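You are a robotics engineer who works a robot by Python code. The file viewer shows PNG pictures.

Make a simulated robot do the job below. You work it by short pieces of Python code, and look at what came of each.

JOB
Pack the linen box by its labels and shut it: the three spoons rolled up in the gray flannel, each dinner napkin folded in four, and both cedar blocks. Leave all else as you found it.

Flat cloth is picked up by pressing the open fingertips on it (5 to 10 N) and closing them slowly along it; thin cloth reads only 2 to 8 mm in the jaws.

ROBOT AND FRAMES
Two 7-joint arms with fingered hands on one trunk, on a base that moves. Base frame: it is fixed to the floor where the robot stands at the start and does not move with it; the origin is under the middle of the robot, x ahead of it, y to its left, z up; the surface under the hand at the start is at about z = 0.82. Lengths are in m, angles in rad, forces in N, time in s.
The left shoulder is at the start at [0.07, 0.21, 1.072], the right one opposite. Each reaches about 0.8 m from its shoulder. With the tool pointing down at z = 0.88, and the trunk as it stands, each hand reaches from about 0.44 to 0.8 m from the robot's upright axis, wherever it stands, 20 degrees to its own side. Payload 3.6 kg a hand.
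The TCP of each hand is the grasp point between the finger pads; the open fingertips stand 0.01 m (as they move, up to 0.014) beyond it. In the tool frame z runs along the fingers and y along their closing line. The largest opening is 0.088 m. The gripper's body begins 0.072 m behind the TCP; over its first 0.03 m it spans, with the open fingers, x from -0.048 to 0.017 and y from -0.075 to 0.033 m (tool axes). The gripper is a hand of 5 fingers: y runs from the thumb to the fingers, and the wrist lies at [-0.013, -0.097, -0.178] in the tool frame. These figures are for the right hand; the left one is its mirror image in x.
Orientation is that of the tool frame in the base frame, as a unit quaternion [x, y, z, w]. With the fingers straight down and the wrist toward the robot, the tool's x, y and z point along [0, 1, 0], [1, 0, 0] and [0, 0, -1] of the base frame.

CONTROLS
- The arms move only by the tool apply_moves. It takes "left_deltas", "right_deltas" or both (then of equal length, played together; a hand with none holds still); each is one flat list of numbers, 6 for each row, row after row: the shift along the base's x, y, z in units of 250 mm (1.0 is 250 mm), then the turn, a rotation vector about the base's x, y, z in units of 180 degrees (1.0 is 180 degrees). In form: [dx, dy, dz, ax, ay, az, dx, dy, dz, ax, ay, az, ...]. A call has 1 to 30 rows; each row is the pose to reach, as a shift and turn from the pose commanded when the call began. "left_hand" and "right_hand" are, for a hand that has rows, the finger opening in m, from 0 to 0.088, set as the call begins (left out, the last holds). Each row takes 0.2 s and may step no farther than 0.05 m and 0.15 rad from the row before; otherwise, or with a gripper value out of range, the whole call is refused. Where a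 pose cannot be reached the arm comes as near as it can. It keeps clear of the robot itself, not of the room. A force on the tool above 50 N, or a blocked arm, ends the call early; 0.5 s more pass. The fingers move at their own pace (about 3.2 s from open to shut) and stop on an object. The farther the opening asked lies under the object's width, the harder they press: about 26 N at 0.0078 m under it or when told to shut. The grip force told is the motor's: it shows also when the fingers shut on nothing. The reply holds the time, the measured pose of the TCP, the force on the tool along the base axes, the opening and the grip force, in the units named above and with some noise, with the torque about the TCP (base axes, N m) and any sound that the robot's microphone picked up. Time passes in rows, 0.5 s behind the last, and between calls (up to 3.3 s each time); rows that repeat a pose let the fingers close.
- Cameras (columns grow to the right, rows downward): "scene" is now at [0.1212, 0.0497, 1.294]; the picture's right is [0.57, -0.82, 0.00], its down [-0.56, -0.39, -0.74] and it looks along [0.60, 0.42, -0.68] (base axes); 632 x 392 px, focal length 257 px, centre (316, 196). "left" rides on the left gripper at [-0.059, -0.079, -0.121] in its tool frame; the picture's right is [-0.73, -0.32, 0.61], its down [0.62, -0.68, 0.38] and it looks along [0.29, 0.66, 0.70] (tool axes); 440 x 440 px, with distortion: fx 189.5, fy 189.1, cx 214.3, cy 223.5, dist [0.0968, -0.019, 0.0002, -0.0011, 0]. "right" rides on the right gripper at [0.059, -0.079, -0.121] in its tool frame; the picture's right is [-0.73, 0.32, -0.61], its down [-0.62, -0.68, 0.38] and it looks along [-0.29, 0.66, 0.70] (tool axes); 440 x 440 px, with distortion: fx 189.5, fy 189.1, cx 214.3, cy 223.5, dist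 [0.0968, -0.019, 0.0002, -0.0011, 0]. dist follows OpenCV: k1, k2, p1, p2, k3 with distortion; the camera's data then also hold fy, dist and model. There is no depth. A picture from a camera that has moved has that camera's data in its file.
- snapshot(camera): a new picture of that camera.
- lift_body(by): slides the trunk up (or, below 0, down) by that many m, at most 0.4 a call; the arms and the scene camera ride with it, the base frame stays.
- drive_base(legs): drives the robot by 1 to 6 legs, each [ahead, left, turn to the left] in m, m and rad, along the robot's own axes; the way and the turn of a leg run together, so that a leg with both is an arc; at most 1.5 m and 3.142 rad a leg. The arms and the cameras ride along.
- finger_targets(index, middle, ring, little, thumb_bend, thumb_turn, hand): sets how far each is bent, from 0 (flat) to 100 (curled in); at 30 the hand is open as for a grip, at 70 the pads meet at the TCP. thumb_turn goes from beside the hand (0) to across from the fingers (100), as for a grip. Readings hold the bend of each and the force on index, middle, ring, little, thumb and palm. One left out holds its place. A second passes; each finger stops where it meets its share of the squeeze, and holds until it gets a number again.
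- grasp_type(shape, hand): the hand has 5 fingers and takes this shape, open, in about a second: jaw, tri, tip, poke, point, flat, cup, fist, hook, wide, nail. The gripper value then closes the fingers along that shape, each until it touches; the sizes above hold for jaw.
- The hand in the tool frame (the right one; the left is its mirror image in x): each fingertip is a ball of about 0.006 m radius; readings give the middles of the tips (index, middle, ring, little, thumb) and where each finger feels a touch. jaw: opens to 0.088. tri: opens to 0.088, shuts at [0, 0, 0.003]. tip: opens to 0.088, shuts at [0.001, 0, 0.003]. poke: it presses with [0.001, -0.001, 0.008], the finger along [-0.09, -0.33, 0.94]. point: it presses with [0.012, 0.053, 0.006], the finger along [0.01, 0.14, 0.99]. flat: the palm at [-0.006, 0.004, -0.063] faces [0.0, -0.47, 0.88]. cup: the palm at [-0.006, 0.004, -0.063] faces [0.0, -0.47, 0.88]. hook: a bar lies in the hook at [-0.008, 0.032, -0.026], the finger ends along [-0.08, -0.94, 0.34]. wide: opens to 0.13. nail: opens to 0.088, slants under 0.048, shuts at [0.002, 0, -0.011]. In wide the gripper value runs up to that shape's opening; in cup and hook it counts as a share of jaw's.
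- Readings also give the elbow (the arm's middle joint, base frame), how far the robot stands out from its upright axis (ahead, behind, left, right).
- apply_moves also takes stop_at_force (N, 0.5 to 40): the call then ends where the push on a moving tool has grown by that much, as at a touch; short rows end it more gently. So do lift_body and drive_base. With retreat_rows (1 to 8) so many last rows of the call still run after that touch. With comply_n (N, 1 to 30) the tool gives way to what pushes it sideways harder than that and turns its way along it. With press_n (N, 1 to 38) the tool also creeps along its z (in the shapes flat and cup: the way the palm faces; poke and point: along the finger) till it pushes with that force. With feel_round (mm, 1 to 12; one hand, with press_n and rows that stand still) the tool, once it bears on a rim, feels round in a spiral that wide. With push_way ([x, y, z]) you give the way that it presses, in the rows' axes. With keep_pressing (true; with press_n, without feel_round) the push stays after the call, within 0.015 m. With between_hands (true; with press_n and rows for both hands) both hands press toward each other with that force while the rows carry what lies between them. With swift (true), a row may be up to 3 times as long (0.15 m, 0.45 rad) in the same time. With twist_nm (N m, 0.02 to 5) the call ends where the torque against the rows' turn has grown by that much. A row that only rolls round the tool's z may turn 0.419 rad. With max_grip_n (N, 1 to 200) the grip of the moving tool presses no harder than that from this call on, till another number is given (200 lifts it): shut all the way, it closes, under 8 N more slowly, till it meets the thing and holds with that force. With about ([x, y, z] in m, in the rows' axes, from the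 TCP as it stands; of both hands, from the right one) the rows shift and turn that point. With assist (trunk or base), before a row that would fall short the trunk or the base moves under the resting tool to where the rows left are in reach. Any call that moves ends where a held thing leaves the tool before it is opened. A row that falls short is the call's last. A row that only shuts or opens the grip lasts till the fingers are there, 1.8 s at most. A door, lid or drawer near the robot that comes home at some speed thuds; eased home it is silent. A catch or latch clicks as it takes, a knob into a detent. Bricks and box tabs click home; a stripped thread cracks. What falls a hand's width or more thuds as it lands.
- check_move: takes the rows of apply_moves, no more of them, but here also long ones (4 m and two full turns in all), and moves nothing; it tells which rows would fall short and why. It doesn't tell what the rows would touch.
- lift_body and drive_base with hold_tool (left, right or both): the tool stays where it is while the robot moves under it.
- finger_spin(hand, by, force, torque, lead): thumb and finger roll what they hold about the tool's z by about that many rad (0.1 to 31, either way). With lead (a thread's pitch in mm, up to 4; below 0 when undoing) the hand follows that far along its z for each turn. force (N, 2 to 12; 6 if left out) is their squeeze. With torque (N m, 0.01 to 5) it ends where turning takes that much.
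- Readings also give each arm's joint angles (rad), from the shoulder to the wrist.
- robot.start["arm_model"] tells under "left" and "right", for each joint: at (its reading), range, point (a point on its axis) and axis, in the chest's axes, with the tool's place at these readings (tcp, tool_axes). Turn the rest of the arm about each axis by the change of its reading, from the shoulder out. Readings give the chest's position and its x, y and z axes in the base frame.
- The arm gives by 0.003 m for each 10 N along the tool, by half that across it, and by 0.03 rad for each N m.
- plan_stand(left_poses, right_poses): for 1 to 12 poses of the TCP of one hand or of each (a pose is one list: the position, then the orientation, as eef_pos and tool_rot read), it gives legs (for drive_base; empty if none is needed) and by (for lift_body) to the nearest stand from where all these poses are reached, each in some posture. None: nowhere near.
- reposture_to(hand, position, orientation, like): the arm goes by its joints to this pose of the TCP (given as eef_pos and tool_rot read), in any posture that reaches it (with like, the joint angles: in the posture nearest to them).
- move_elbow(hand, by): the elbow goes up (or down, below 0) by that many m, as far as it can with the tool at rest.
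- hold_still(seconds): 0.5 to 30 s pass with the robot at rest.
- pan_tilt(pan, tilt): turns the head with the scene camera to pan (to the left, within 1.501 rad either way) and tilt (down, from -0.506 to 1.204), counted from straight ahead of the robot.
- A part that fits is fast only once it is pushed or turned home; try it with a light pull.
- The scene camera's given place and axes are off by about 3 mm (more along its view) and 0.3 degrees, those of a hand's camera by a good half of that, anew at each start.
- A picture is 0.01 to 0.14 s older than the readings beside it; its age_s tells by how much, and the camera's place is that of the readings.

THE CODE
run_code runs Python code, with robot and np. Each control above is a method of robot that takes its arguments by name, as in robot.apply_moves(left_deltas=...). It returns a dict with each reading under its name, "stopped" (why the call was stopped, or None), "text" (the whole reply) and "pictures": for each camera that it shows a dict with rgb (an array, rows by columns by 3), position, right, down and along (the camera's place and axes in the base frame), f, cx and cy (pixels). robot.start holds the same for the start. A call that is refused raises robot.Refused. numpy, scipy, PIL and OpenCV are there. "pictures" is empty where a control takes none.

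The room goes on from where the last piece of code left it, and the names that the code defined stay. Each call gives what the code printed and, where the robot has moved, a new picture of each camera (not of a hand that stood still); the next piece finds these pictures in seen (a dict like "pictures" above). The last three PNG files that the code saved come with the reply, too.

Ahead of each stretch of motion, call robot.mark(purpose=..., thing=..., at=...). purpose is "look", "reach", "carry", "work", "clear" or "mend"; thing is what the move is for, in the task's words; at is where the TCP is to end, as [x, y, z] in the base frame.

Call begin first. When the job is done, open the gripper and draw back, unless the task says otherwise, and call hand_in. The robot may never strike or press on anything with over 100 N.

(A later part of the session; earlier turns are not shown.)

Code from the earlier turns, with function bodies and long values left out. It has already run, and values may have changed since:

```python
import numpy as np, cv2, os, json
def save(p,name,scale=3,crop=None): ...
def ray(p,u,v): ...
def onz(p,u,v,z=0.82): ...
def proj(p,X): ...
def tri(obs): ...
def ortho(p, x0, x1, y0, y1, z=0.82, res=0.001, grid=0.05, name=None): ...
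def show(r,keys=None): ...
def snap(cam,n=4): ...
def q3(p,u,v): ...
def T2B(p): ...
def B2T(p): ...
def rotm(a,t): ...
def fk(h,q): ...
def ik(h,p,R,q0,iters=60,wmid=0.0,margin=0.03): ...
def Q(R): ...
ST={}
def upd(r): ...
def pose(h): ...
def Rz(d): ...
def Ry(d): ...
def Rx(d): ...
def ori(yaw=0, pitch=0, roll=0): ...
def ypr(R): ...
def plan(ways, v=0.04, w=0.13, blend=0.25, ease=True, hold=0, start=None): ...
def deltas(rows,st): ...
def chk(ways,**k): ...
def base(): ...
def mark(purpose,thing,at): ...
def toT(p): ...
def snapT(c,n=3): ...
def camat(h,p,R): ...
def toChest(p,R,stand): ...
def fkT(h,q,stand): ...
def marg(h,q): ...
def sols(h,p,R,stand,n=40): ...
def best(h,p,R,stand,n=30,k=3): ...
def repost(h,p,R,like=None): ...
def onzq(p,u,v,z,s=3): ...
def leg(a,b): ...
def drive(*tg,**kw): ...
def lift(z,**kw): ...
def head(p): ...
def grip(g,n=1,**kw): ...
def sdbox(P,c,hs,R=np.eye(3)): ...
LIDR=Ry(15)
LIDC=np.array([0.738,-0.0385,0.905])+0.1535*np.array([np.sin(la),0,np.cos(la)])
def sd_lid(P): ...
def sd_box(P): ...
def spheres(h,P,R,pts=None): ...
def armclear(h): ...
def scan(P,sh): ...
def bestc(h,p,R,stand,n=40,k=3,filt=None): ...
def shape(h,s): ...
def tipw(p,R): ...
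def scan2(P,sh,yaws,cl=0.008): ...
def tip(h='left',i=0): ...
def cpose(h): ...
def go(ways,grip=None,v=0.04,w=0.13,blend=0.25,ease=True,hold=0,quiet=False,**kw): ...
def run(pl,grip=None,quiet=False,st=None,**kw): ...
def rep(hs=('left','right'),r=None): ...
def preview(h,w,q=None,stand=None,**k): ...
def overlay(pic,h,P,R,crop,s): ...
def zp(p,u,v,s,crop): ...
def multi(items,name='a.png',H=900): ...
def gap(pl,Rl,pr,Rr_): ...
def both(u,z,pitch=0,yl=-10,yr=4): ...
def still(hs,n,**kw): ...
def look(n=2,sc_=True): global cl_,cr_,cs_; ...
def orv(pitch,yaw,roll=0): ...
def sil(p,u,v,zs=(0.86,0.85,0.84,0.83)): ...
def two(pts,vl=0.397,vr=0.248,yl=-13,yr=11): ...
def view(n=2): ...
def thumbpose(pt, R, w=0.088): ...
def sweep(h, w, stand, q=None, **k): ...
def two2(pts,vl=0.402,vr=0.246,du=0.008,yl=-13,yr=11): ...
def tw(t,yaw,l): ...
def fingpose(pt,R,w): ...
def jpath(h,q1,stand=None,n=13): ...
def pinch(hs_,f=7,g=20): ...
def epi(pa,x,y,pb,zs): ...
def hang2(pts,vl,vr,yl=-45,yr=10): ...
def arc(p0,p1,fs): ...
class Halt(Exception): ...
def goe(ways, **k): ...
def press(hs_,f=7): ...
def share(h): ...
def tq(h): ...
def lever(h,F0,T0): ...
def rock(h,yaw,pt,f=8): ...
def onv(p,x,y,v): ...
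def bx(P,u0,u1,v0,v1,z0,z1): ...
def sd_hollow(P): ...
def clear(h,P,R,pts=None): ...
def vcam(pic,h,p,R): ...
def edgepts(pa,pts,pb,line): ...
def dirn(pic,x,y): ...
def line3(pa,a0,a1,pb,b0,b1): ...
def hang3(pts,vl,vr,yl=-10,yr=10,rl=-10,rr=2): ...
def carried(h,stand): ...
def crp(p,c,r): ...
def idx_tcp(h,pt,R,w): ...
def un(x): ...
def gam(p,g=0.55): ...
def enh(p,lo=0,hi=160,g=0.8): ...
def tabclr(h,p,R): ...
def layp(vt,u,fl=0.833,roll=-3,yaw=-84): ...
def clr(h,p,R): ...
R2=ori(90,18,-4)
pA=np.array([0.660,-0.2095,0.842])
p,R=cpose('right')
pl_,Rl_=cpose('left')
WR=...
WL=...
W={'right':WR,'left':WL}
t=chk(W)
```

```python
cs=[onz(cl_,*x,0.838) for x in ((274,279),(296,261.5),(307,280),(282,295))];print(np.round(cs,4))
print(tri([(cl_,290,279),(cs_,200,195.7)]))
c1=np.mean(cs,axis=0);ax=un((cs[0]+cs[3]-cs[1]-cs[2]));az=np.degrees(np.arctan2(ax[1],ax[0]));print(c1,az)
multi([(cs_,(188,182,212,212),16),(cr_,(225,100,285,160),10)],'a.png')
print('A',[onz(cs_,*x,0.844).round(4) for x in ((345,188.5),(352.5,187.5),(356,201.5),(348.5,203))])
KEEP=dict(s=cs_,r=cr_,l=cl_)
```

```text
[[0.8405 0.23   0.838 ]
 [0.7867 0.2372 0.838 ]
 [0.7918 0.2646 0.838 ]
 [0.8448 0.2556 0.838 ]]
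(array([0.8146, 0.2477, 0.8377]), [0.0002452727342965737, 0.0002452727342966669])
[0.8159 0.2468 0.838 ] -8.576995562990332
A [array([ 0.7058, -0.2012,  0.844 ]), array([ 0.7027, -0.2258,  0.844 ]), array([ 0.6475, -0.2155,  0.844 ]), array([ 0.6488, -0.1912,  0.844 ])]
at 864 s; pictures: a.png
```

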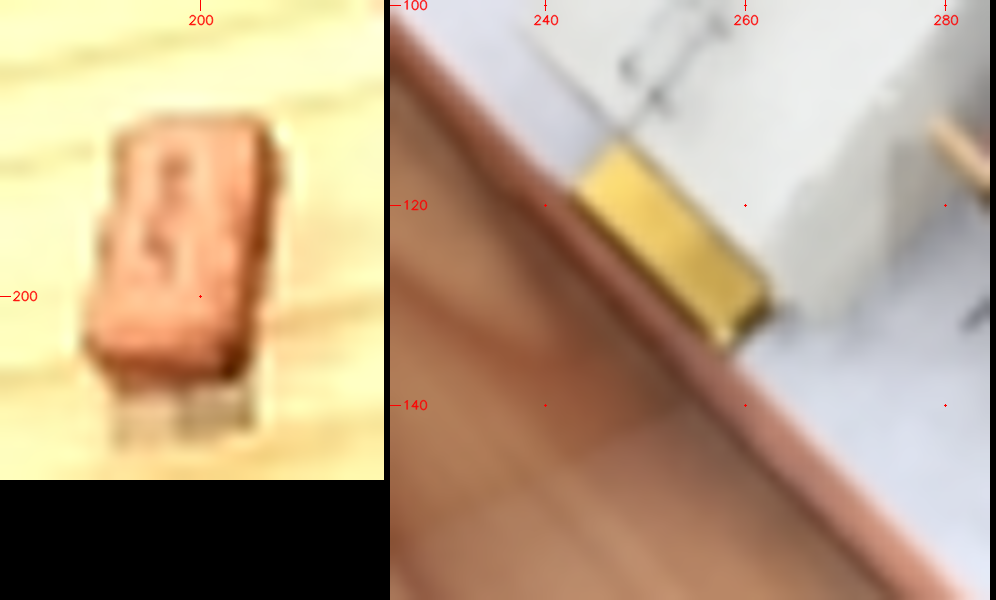

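```python
R1=ori(-98.5,0,28);g1=np.array([0.812,0.2475,0.8328]);pB=np.array([0.675,-0.174,0.84]);R3=ori(-95,-3,28)
for cz in (1.19,1.16,1.14):
    S=tuple(base()[:3])+(cz,);dz=cz-base()[3]
    p,R=pose('left')
    a=sweep('left',[(p+[0,0,dz],R),(g1+[-0.02,0,0.04],R1),(g1,R1)],S)
    b=sweep('left',[(g1,R1),(g1+[-0.03,0.01,0.08],R1),((0.66,0.23,0.97),R3),((0.63,-0.08,0.97),R3),(pB+[-0.005,0,0.08],R3),(pB,R3)],S,q=a[3]);print(cz,a,b)
    print('   right',clr('right',pose('right')[0]+[0,0,dz],pose('right')[1]),'left',clr('left',p+[0,0,dz],R),(p+[0,0,dz]).round(3))
```

```text
1.19 (np.float64(0.014), np.float64(0.22), np.float64(0.039), array([ 1.2 ,  0.31, -1.32,  0.36,  2.14, -1.04, -2.18])) (np.float64(0.0141), np.float64(0.15), np.float64(-0.011), array([ 1.17, -0.25, -1.59,  0.73,  1.43, -0.53, -0.93]))
   right (0.131, 12) left (0.044, 11) [0.735 0.268 0.908]
1.16 (np.float64(0.003), np.float64(0.16), np.float64(0.04), array([ 1.28,  0.23, -1.34,  0.19,  2.17, -1.13, -2.22])) (np.float64(0.003), np.float64(0.16), np.float64(-0.011), array([ 1.28, -0.22, -1.68,  0.84,  1.48, -0.52, -0.81]))
   right (0.105, 13) left (0.044, 11) [0.735 0.268 0.878]
1.14 (np.float64(0.0002), np.float64(0.25), np.float64(0.04), array([ 1.3 ,  0.28, -1.35,  0.28,  2.16, -1.14, -2.15])) (np.float64(0.0001), np.float64(0.2), np.float64(-0.011), array([ 1.32, -0.2 , -1.68,  0.89,  1.47, -0.54, -0.76]))
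   right (0.087, 13) left (0.044, 11) [0.735 0.268 0.858]
at 864 s; pictures: none, as the robot has not moved
```

```python
R1=ori(-98.5,0,32)
mark('reach','cedar block',g1)
lift(1.16)
W={'left':[(g1+[-0.018,0.002,0.032],R1),(g1+[-0.003,0,0.008],R1),(g1,R1)]}
t=chk(W)
if 'every row' in t:
    r=goe(W,v=[0.02,0.012,0.005],stop_at_force=5)
    look(3)
    multi([(cs_,crp(cs_,g1,30),9),(cl_,(150,190,300,340),4)],'a.png')
```

```text
t 866.3 stopped None 
left [0.7346 0.2691 0.8787] ypr [-92.    0.1  27.9] F [ 0.8  0.8 -0.3] w 0.0458 gf 0.1 ff [0.0, 0.0, 0.1, 0.0, 0.0, 0.0] q [1.29, 0.82, -1.49, 1.31, 1.98, -0.78, -1.56] el [0.4  0.48 1.09]
right [ 0.5394 -0.299   0.9979] ypr [ 44.9 -19.8   4.8] F [1.2 0.2 1.2] w 0.0326 gf 0.0 ff [0.0, 0.0, 0.0, 0.0, 0.0, 0.0] q [1.5, 1.74, -1.6, 1.96, 2.34, -0.75, -0.91] el [ 0.16 -0.46  1.15]
base [0.11  0.059 0.146 1.158]
every row is in reach
left fingertips at the last pose, as now bent (base frame): [[0.775, 0.31, 0.826], [0.787, 0.308, 0.835], [0.797, 0.307, 0.845], [0.802, 0.306, 0.86], [0.781, 0.367, 0.83]]
t 871.0 stopped None 
left [0.8116 0.2466 0.8327] ypr [-98.2  -0.2  32.2] F [1.5 0.7 1. ] w 0.0458 gf 0.1 ff [1.3, 0.1, 0.0, 0.0, 0.0, 0.0] q [1.22, 0.37, -1.3, 0.5, 2.12, -1.0, -2.15] el [0.46 0.36 1.06]
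at 871 s; pictures: scene, right, left, a.png
```

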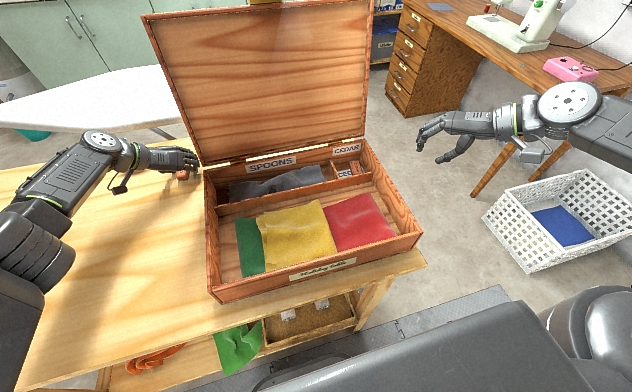

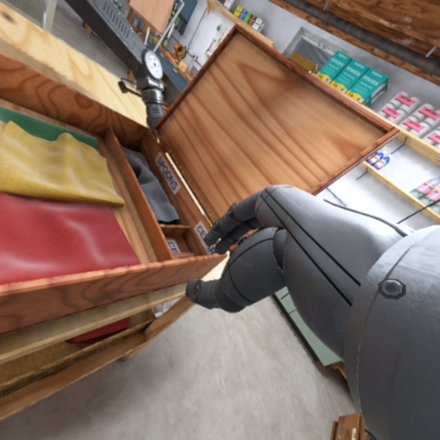

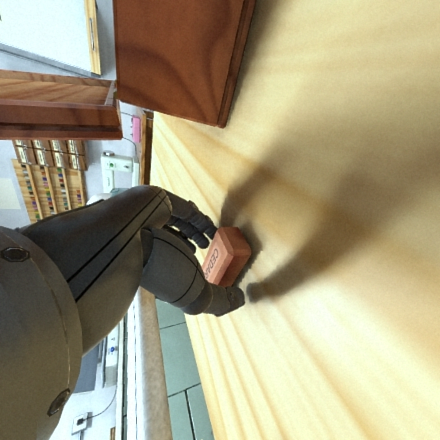

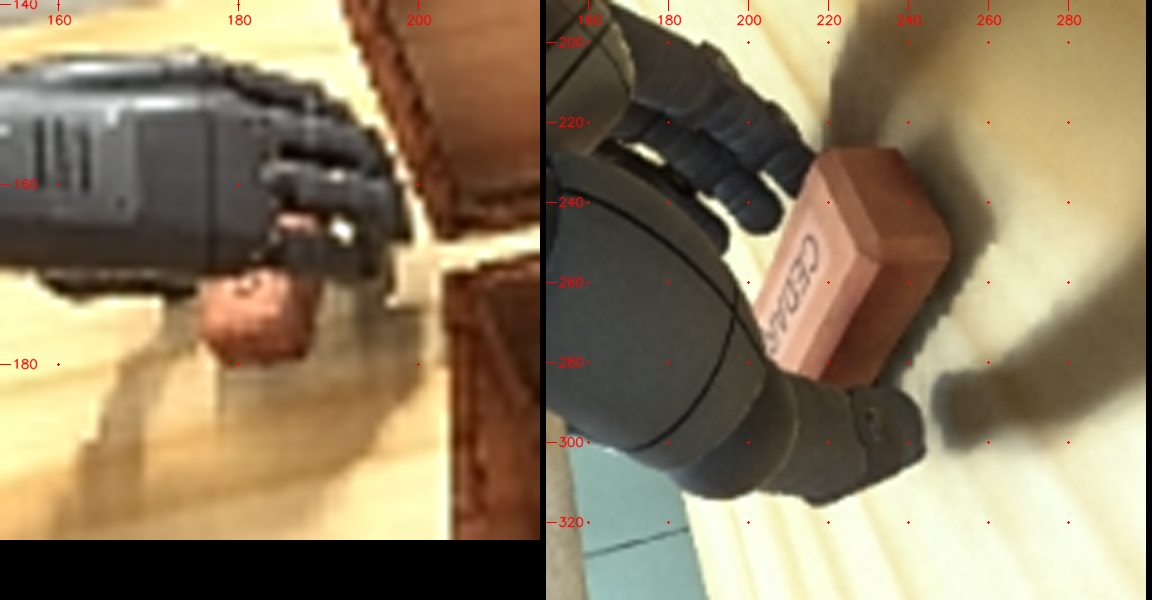

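```python
p,R=cpose('left')
r=run({'left':[(p+[0,0,0.0004],R)]*5},grip={'left':0},st={'left':(p,R)},max_grip_n=10)
if ST['left_finger_force']<7: r=grip({'left':0},n=1,max_grip_n=10)
print(ST['left_touch'],np.round(ST['left_fingertips'],4))
if ST['left_grip_width']>0.015:
    mark('carry','cedar block',g1+[-0.02,0.005,0.05])
    r=go({'left':[(g1+[-0.003,0,0.02],R1),(g1+[-0.02,0.005,0.05],R1)]},v=0.018)
look(3)
multi([(cs_,crp(cs_,pose('left')[0],30),9),(cl_,(150,190,300,340),4)],'a.png')
print(ST['left_touch'])
```

```text
t 873.4 stopped None 
left [0.8118 0.247  0.8333] ypr [-98.2  -0.2  32.2] F [1.1 0.6 2.3] w 0.0201 gf 10.0 ff [8.7, 3.1, 1.3, 0.0, 10.0, 0.1] q [1.22, 0.37, -1.29, 0.49, 2.12, -1.0, -2.15] el [0.46 0.36 1.06]
[[-0.0057, 0.0136, 0.0056], [0.0092, 0.012, 0.0029], [0.0215, 0.0115, 0.0055], None, [-0.0009, -0.0156, 0.003]] [[-0.0051  0.016   0.0038]
 [ 0.0093  0.0159  0.004 ]
 [ 0.0221  0.0136  0.0003]
 [ 0.0353  0.0122 -0.0103]
 [-0.0016 -0.0196  0.0029]]
t 874.9 stopped None 
left [0.7918 0.2517 0.882 ] ypr [-98.7  -0.1  32. ] F [ 0.7  0.9 -1.2] w 0.0202 gf 7.2 ff [4.4, 2.3, 0.7, 0.0, 7.4, 0.0] q [1.28, 0.58, -1.39, 0.89, 2.1, -0.94, -1.92] el [0.44 0.42 1.08]
[[-0.0051, 0.0131, 0.0041], [0.0093, 0.0119, 0.0033], [0.0221, 0.0114, 0.0062], None, [0.0, -0.0146, 0.0029]]
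at 875 s; pictures: scene, left, a.png
```

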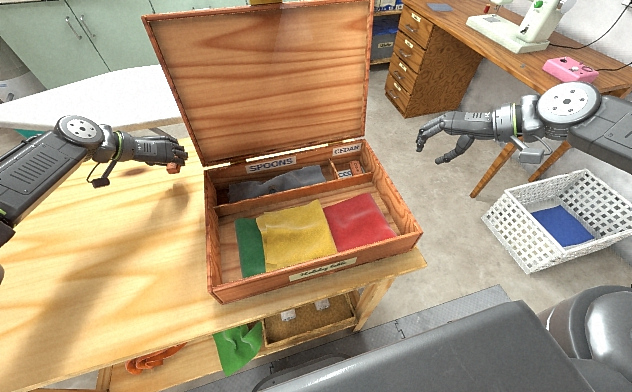

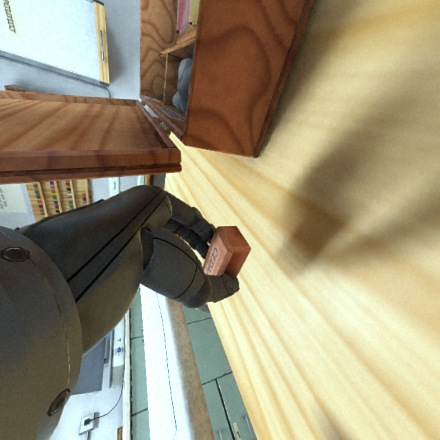

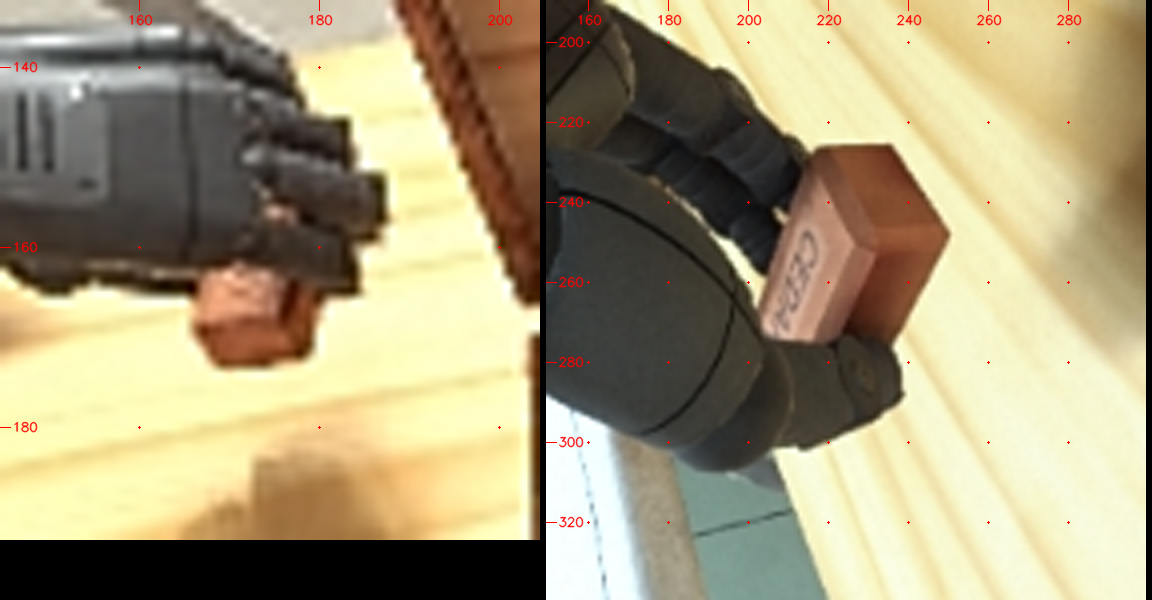

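```python
R3=ori(-95,0,31)
WL=[((0.72,0.262,0.945),ori(-95,0,31)),((0.65,0.21,0.965),ori(-92,0,30)),((0.635,-0.04,0.96),ori(-92,0,30)),((0.668,-0.172,0.935),R3),((0.673,-0.174,0.905),R3)]
W={'left':WL}
t=chk(W);pl=plan(W,v=0.035)['left'];cl=[clr('left',*x)[0] for x in pl];print(cl,sweep('left',[pose('left')]+WL,base()))
print(min(gap(x[0],x[1],*pose('right')) for x in pl))
if 'every row' in t and min(cl)>0.012:
    mark('carry','cedar block',(0.675,-0.174,0.84))
    r=go(W,v=[0.035,0.035,0.04,0.03,0.02])
    look(4)
    multi([(cs_,crp(cs_,(0.677,-0.19,0.87),35),9),(gam(cl_,0.8),(160,150,330,320),3.8)],'a.png')
    multi([(gam(cr_,0.8),crp(cr_,(0.677,-0.19,0.87),60),7)],'b.png')
```

```text
every row is in reach
left fingertips at the last pose, as now bent (base frame): [[0.687, -0.112, 0.9], [0.699, -0.112, 0.907], [0.708, -0.108, 0.917], [0.713, -0.107, 0.932], [0.689, -0.076, 0.903]]
[0.033, 0.033, 0.035, 0.043, 0.055, 0.055, 0.059, 0.056, 0.066, 0.088, 0.091, 0.093, 0.093, 0.088, 0.079, 0.069, 0.057, 0.037, 0.03] (np.float64(0.0001), np.float64(0.23), np.float64(0.034), array([ 1.41, -0.17, -1.66,  1.02,  1.29, -0.63, -0.54]))
0.1043567576414825
t 879.6 stopped None 
left [ 0.6731 -0.1738  0.905 ] ypr [-94.9   0.4  30.7] F [ 1.   1.2 -1.1] w 0.0209 gf 6.8 ff [4.3, 1.8, 1.1, 0.1, 7.3, 0.0] q [1.4, -0.17, -1.64, 1.03, 1.25, -0.65, -0.52] el [0.47 0.19 1.1 ]
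at 880 s; pictures: scene, left, a.png, b.png
```

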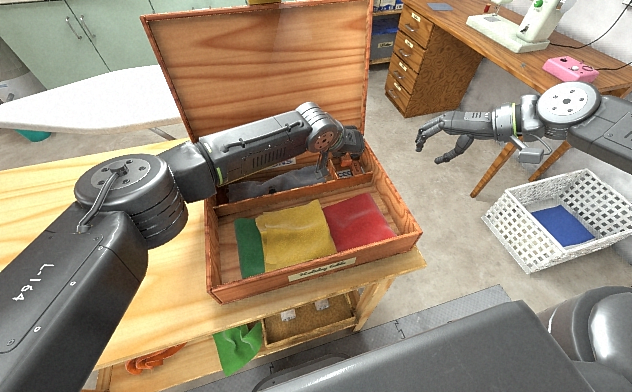

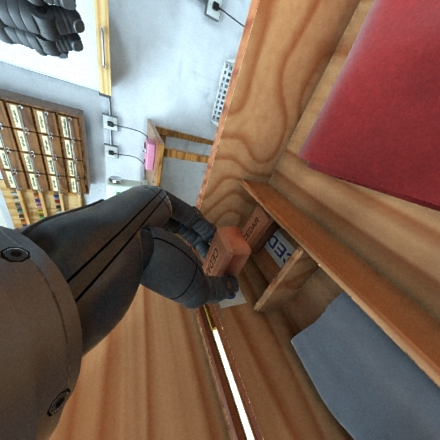

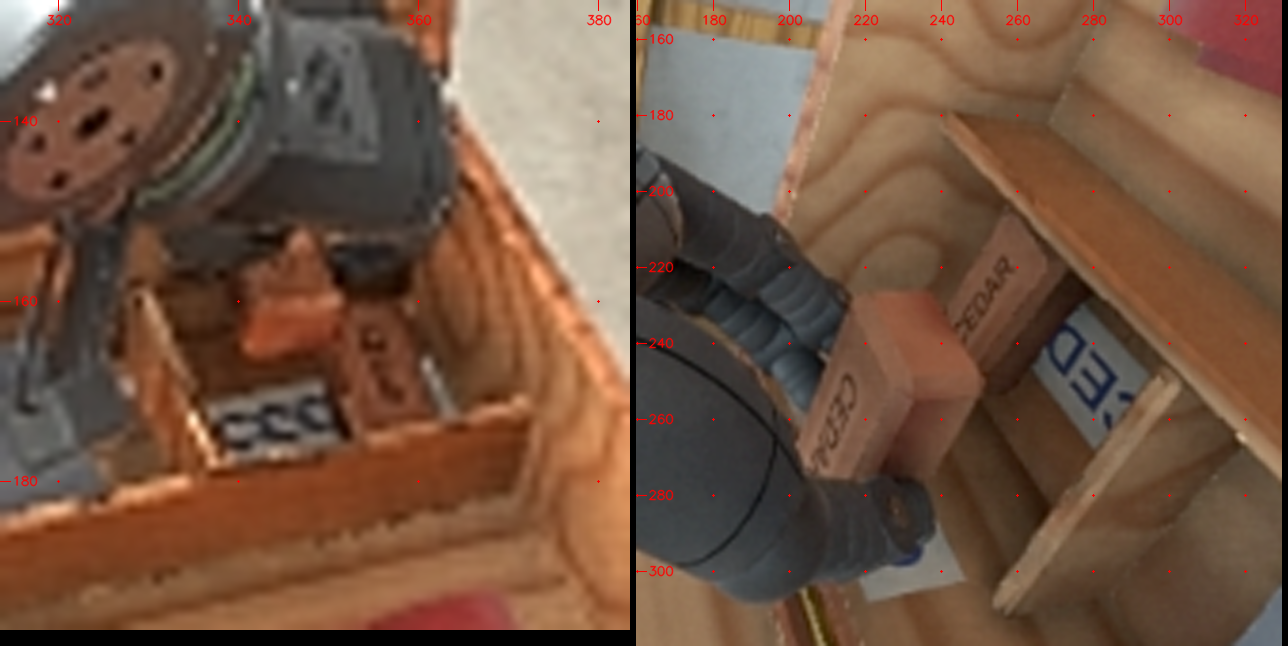

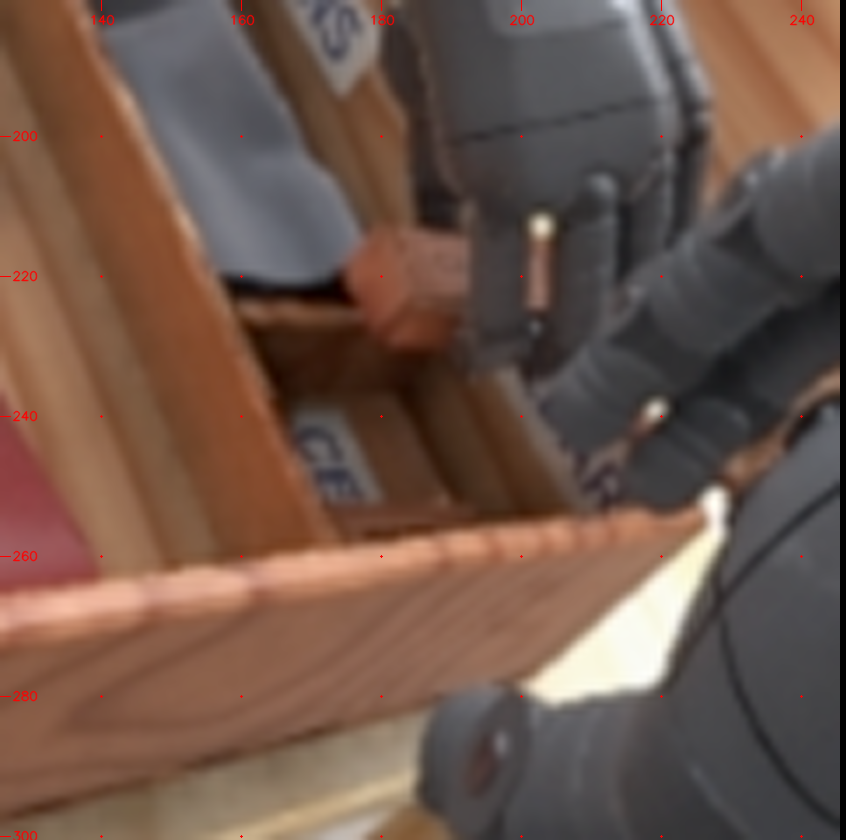

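```python
print('divider back',tri([(cs_,329.5,159),(cl_,255.5,310)]),'front',tri([(cs_,337,178.5),(cl_,301,248)]))
print('inner edge',[onz(cl_,*x,0.856).round(4) for x in ((298,246),(275,277),(253,308))])
print('A left edge',[onz(cl_,*x,0.842).round(4) for x in ((271.5,220.5),(250,247))],'A bottom',[onz(cl_,*x,0.828).round(4) for x in ((279,228),(256,253))])
print('A scene',[onz(cs_,*x,0.844).round(4) for x in ((351,162),(354,173.5),(357,160.5),(361,171.5))])
print('B corners',tri([(cs_,341,166),(cl_,250.5,249)]),tri([(cs_,350.5,165),(cl_,237,227)]),tri([(cs_,341.5,161),(cl_,233,254)]))
print([tip('left',i).round(4) for i in range(5)])
```

```text
divider back (array([ 0.6904, -0.1379,  0.8843]), [7.57075953948878e-05, 7.570759539501245e-05]) front (array([ 0.622 , -0.1353,  0.8855]), [0.002325113704591145, 0.0023251137045911738])
inner edge [array([ 0.6429, -0.1563,  0.856 ]), array([ 0.6806, -0.1566,  0.856 ]), array([ 0.7294, -0.1566,  0.856 ])]
A left edge [array([ 0.6531, -0.202 ,  0.842 ]), array([ 0.6981, -0.2101,  0.842 ])] A bottom [array([ 0.6616, -0.2004,  0.828 ]), array([ 0.709 , -0.2098,  0.828 ])]
A scene [array([ 0.7002, -0.2067,  0.844 ]), array([ 0.6569, -0.1985,  0.844 ]), array([ 0.7009, -0.2252,  0.844 ]), array([ 0.6583, -0.2196,  0.844 ])]
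B corners (array([ 0.6338, -0.1473,  0.9106]), [0.0005579586555626952, 0.0005579586555626955]) (array([ 0.6384, -0.1743,  0.9029]), [0.000501455615274448, 0.0005014556152746221]) (array([ 0.6429, -0.1519,  0.9169]), [0.0011292279625350508, 0.0011292279625348843])
[array([ 0.6693, -0.1895,  0.899 ]), array([ 0.6819, -0.1908,  0.9074]), array([ 0.6921, -0.1887,  0.9155]), array([ 0.697 , -0.1882,  0.9318]), array([ 0.6767, -0.1542,  0.9025])]
at 880 s; pictures: none, as the robot has not moved
```

```python
print('scene divider',[onz(cs_,*x,0.857).round(4) for x in ((329.5,159),(337,178.5))])
print('kept scene divider',[onz(KEEP['s'],*x,0.857).round(4) for x in ((327.3,186),(334.7,206))])
print('right cam divider',[onz(cr_,*x,0.857).round(4) for x in ((160,225),(177,226))])
print('junction, 3 views',tri([(cs_,337,178.5),(cl_,301,248),(cr_,159.5,224.5)]))
print('left+right',tri([(cl_,301,248),(cr_,159.5,224.5)]))
print('B front corner',tri([(cl_,237,227),(cr_,182,230)]))
for z in (0.856,0.86,0.864): print(z,[onz(cl_,*x,z).round(4) for x in ((298,246),(253,308),(240,181))])
print(cl_['position'],cs_['position'],base())
```

```text
scene divider [array([ 0.7166, -0.1477,  0.857 ]), array([ 0.6427, -0.1436,  0.857 ])]
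kept scene divider [array([ 0.7219, -0.1462,  0.857 ]), array([ 0.6418, -0.1431,  0.857 ])]
right cam divider [array([ 0.6461, -0.1403,  0.857 ]), array([ 0.6876, -0.1411,  0.857 ])]
junction, 3 views (array([ 0.6373, -0.1451,  0.8646]), [0.00400416403784524, 0.003418168477082505, 0.0010675615986425783])
left+right (array([ 0.6358, -0.1477,  0.8668]), [0.00017243352155029036, 0.00017243352155028863])
B front corner (array([ 0.648 , -0.1844,  0.8956]), [0.0014454075576135817, 0.001445407557613451])
0.856 [array([ 0.6429, -0.1563,  0.856 ]), array([ 0.7294, -0.1566,  0.856 ]), array([ 0.6393, -0.2571,  0.856 ])]
0.86 [array([ 0.6404, -0.154 ,  0.86  ]), array([ 0.7242, -0.1544,  0.86  ]), array([ 0.637 , -0.2516,  0.86  ])]
0.864 [array([ 0.6379, -0.1518,  0.864 ]), array([ 0.7189, -0.1521,  0.864 ]), array([ 0.6346, -0.246 ,  0.864 ])]
[ 0.5671 -0.0864  0.9788] [0.2329 0.0357 1.3625] (np.float64(0.1098244674843111), np.float64(0.0593490214054747), np.float64(0.1463104235175494), 1.1592)
at 880 s; pictures: none, as the robot has not moved
```

```python
R4=ori(-96,6,31);pB=np.array([0.673,-0.1795,0.838])
mark('carry','cedar block',pB)
r=go({'left':[(pB+[0,0,0.04],R4),(pB+[0,0,0.018],R4),(pB,R4)]},v=[0.012,0.008,0.004],stop_at_force=3)
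look(3)
multi([(cs_,crp(cs_,(0.677,-0.19,0.86),35),9),(gam(cl_,0.7),(160,170,330,340),3.8)],'a.png')
print(ST['left_touch'])
```

```text
t 882.4 stopped stopped in row 7 (left hand): the force on the tool changed by as much as was asked; the commanded pose now lies on the row's line, as far along as the tool got 
left [ 0.6735 -0.1798  0.8604] ypr [-96.2   5.6  31.3] F [ 1.6 -0.6 -1.1] w 0.02 gf 7.5 ff [5.1, 2.3, 1.3, 0.0, 9.5, 0.0] q [1.3, -0.27, -1.64, 0.87, 1.16, -0.67, -0.56] el [0.45 0.16 1.08]
[[-0.0051, 0.0129, 0.0042], [0.0091, 0.0121, 0.0029], [0.0203, 0.0125, 0.0053], None, [-0.0006, -0.0169, 0.0016]]
at 882 s; pictures: scene, left, a.png
```

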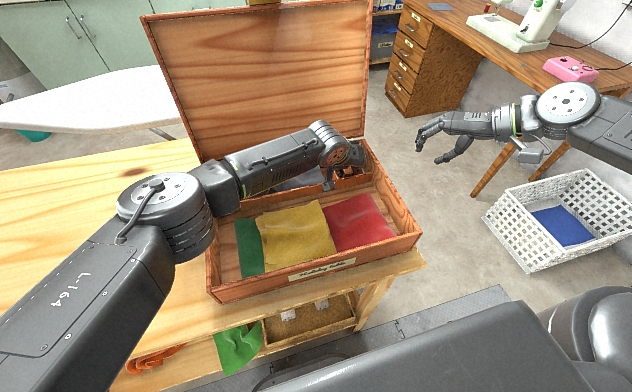

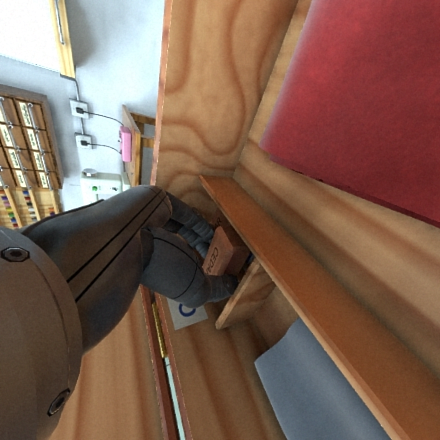

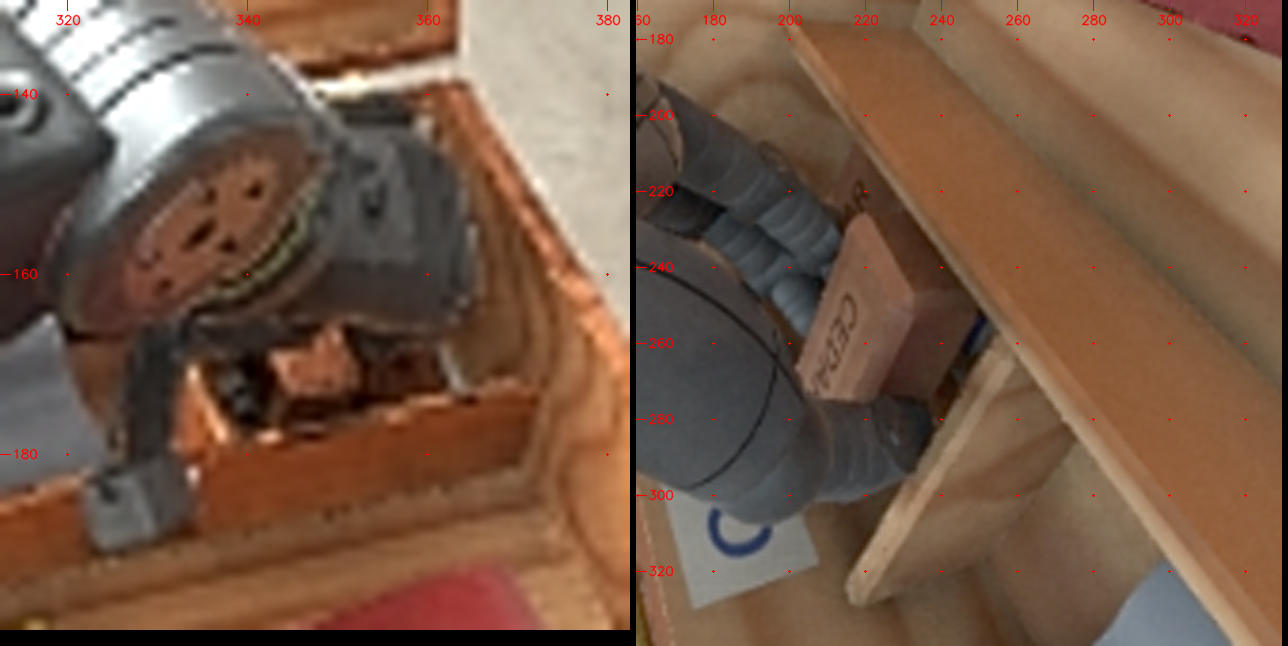

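```python
R5=ori(-96,15,31)
mark('carry','cedar block',(0.673,-0.186,0.842))
r=go({'left':[((0.673,-0.1825,0.856),R5),((0.673,-0.1845,0.848),R5),((0.673,-0.187,0.841),R5)]},v=0.004,w=0.06,stop_at_force=3)
look(3)
multi([(cs_,crp(cs_,(0.677,-0.19,0.86),35),9),(gam(cl_,0.7),(160,170,330,340),3.8)],'a.png')
print(ST['left_touch'])
```

```text
t 883.5 stopped stopped in row 3 (left hand): the force on the tool changed by as much as was asked; the commanded pose now lies on the row's line, as far along as the tool got 
left [ 0.6745 -0.1797  0.8596] ypr [-95.9   7.3  31.2] F [ 0.3  0.7 -0.5] w 0.0221 gf 8.6 ff [5.1, 2.7, 1.0, 0.1, 9.1, 0.0] q [1.31, -0.3, -1.65, 0.85, 1.14, -0.7, -0.54] el [0.45 0.16 1.08]
[[-0.0042, 0.0132, 0.0032], [0.009, 0.0124, 0.0025], [0.0198, 0.0108, 0.0051], None, [-0.0005, -0.0164, 0.0022]]
at 884 s; pictures: scene, a.png
```

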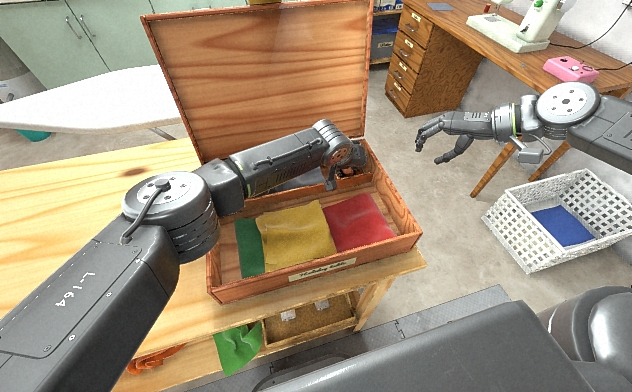

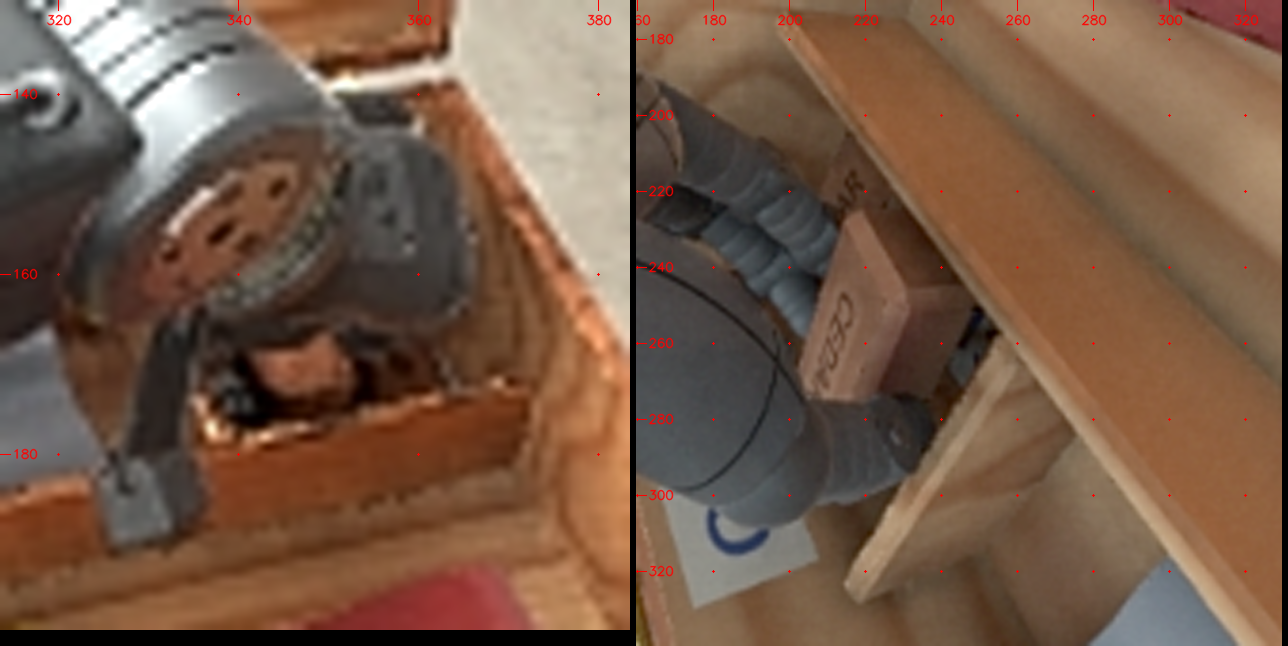

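```python
p,R=cpose('left')
mark('clear','cedar block',p+[0,0,0.05])
r=run({'left':[(p+[0,-0.001,0.001],R)]*3},grip={'left':0.031},st={'left':(p,R)})
look(3)
multi([(cs_,crp(cs_,(0.677,-0.19,0.86),35),9),(gam(cl_,0.6),(160,170,330,340),3.8)],'a.png')
print(ST['left_touch'])
```

```text
t 884.8 stopped None 
left [ 0.6737 -0.1816  0.8611] ypr [-95.9   7.3  31.2] F [ 0.9 -1.  -0.6] w 0.0302 gf 0.0 ff [0.2, 0.1, 0.0, 0.1, 1.8, 0.1] q [1.31, -0.3, -1.64, 0.84, 1.14, -0.7, -0.54] el [0.45 0.15 1.08]
[None, None, None, None, [-0.0025, -0.031, -0.0023]]
at 885 s; pictures: scene, left, a.png
```

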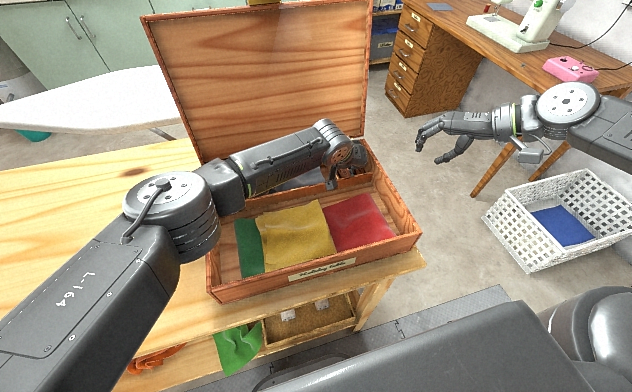

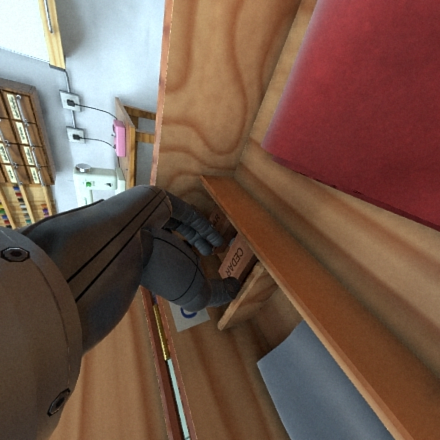

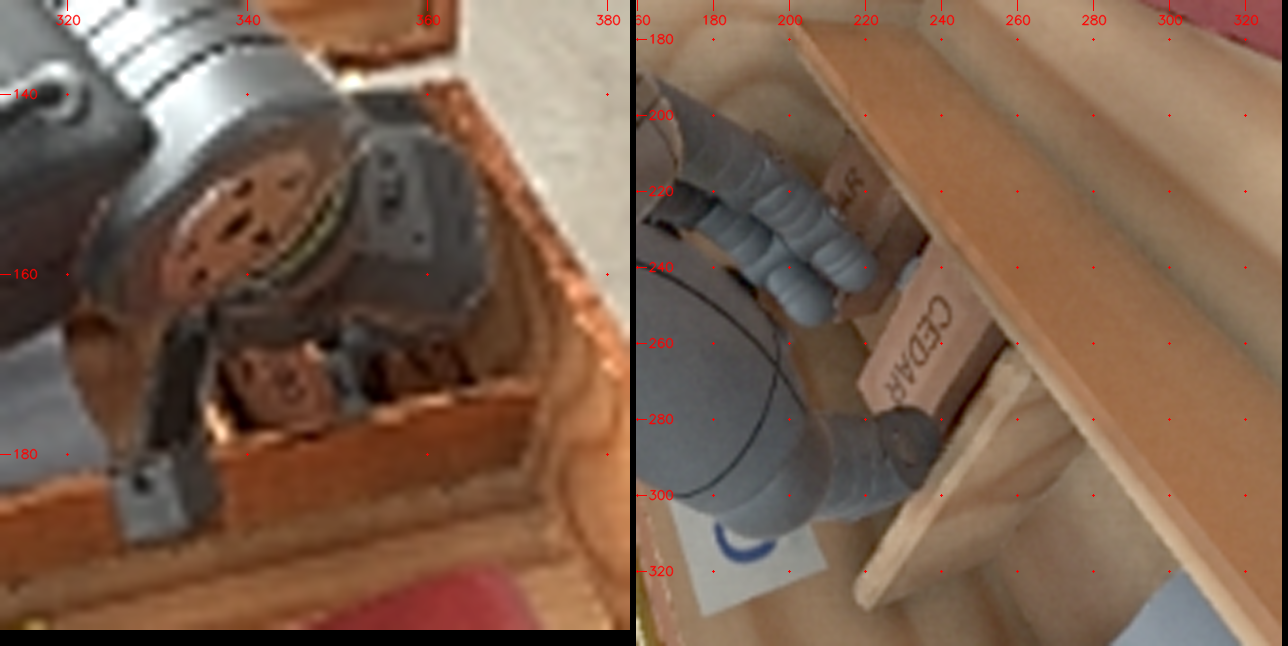

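```python
ks,kr=KEEP['s'],KEEP['r']
multi([(ks,(252,54,298,82),14),(kr,(235,105,272,142),14)],'a.png')
multi([(ks,(165,72,200,107),12),(ks,(345,50,380,85),12),(ks,(205,180,240,215),12)],'b.png')
multi([(cr_,(215,10,275,70),10),(cr_,(355,100,415,160),10)],'c.png')
```

```text
at 885 s; pictures: a.png, b.png, c.png
```

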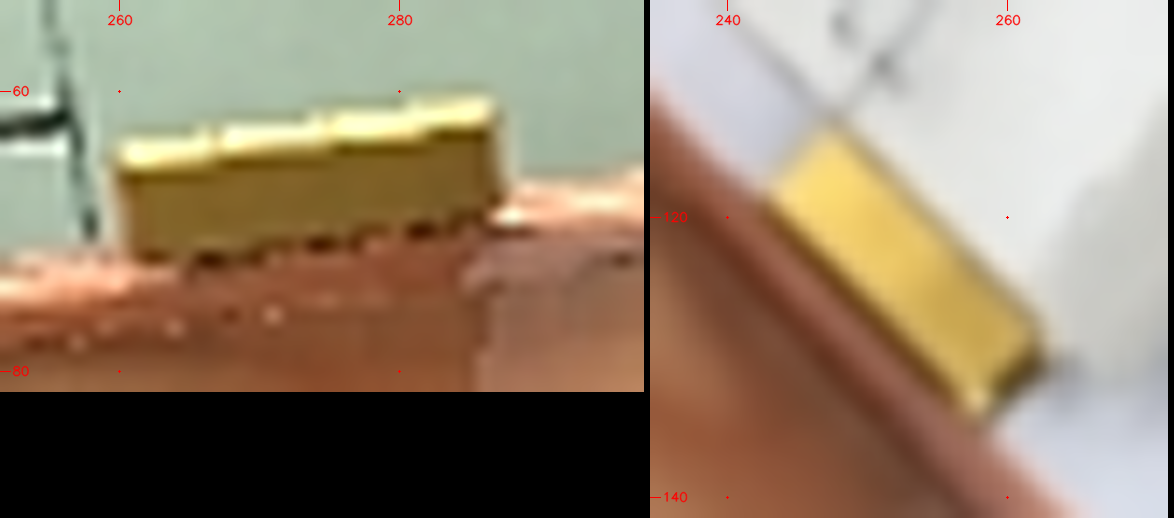

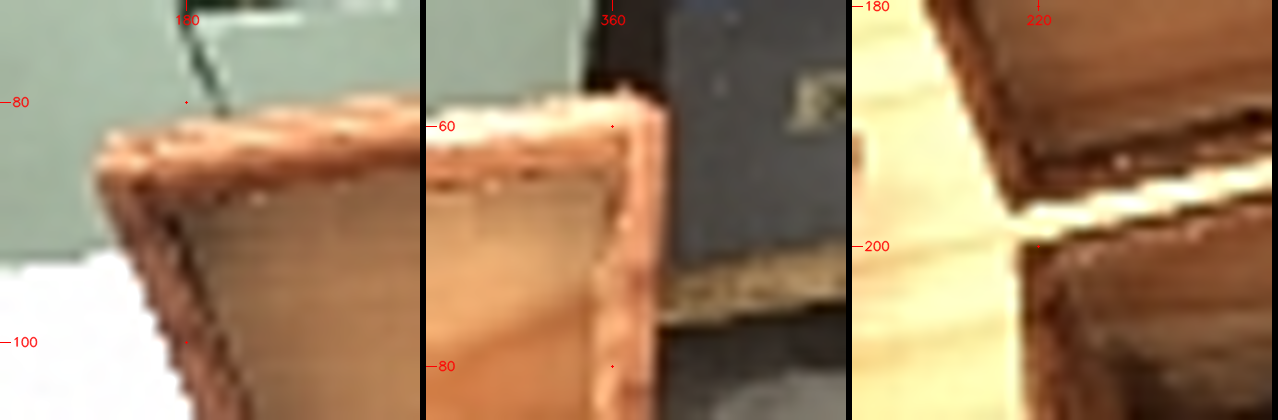

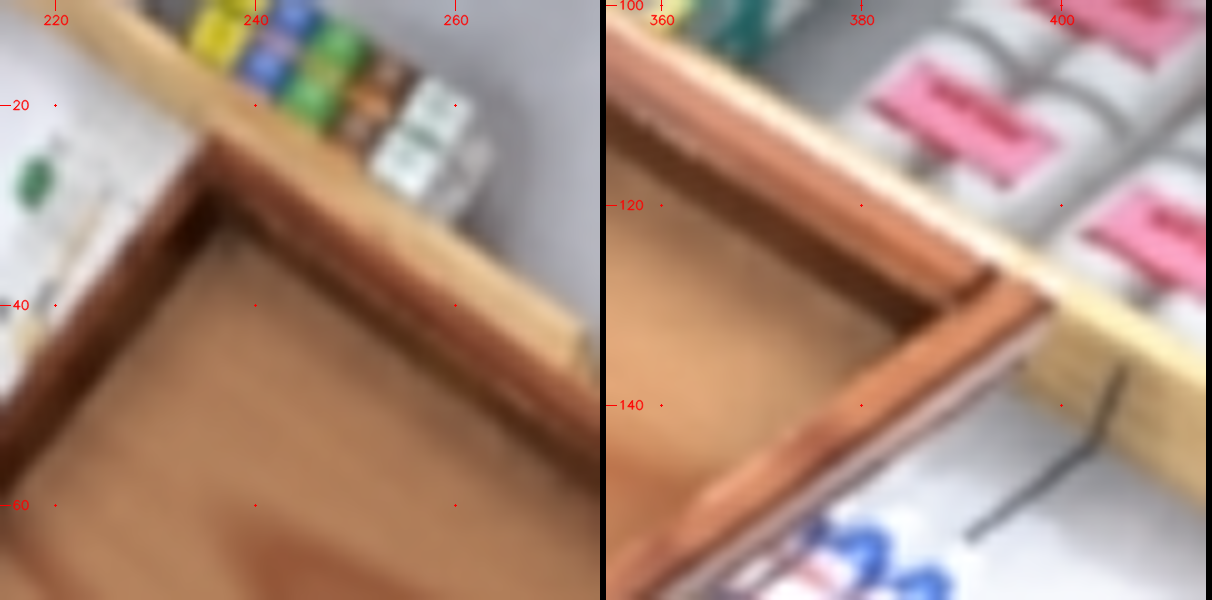

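```python
for nm,ob in dict(tabL=[(ks,260,65.5),(kr,247.5,113)],tabR=[(ks,286.5,62.5),(kr,262.5,128.5)],baseL=[(ks,260.7,72),(kr,242.7,118.5)],baseR=[(ks,287.3,68.5),(kr,257.5,134)],
  lidL=[(ks,173,86),(cr_,236,23)],lidR=[(ks,364.3,59),(cr_,398.5,129)]).items():
    X,e=tri(ob);print(nm,X.round(4),np.round(e,4))
multi([(KEEP['l'],(160,90,320,230),6)],'a.png')
multi([(cl_,(130,290,220,440),6),(kr,(120,140,210,310),5)],'b.png')
print(LIDC,LIDR)
```

```text
tabL [ 0.7993 -0.0072  1.2189] [0.0003 0.0003]
tabR [ 0.7998 -0.0651  1.2176] [0.0007 0.0007]
baseL [ 0.7988 -0.0062  1.2051] [0.0001 0.0001]
baseR [ 0.7988 -0.0654  1.2044] [0.0002 0.0002]
lidL [0.7954 0.1752 1.2038] [0.0002 0.0002]
lidR [ 0.7939 -0.2483  1.2031] [0.0003 0.0003]
[ 0.7777 -0.0385  1.0533] [[ 0.9659  0.      0.2588]
 [ 0.      1.      0.    ]
 [-0.2588  0.      0.9659]]
at 885 s; pictures: a.png, b.png
```

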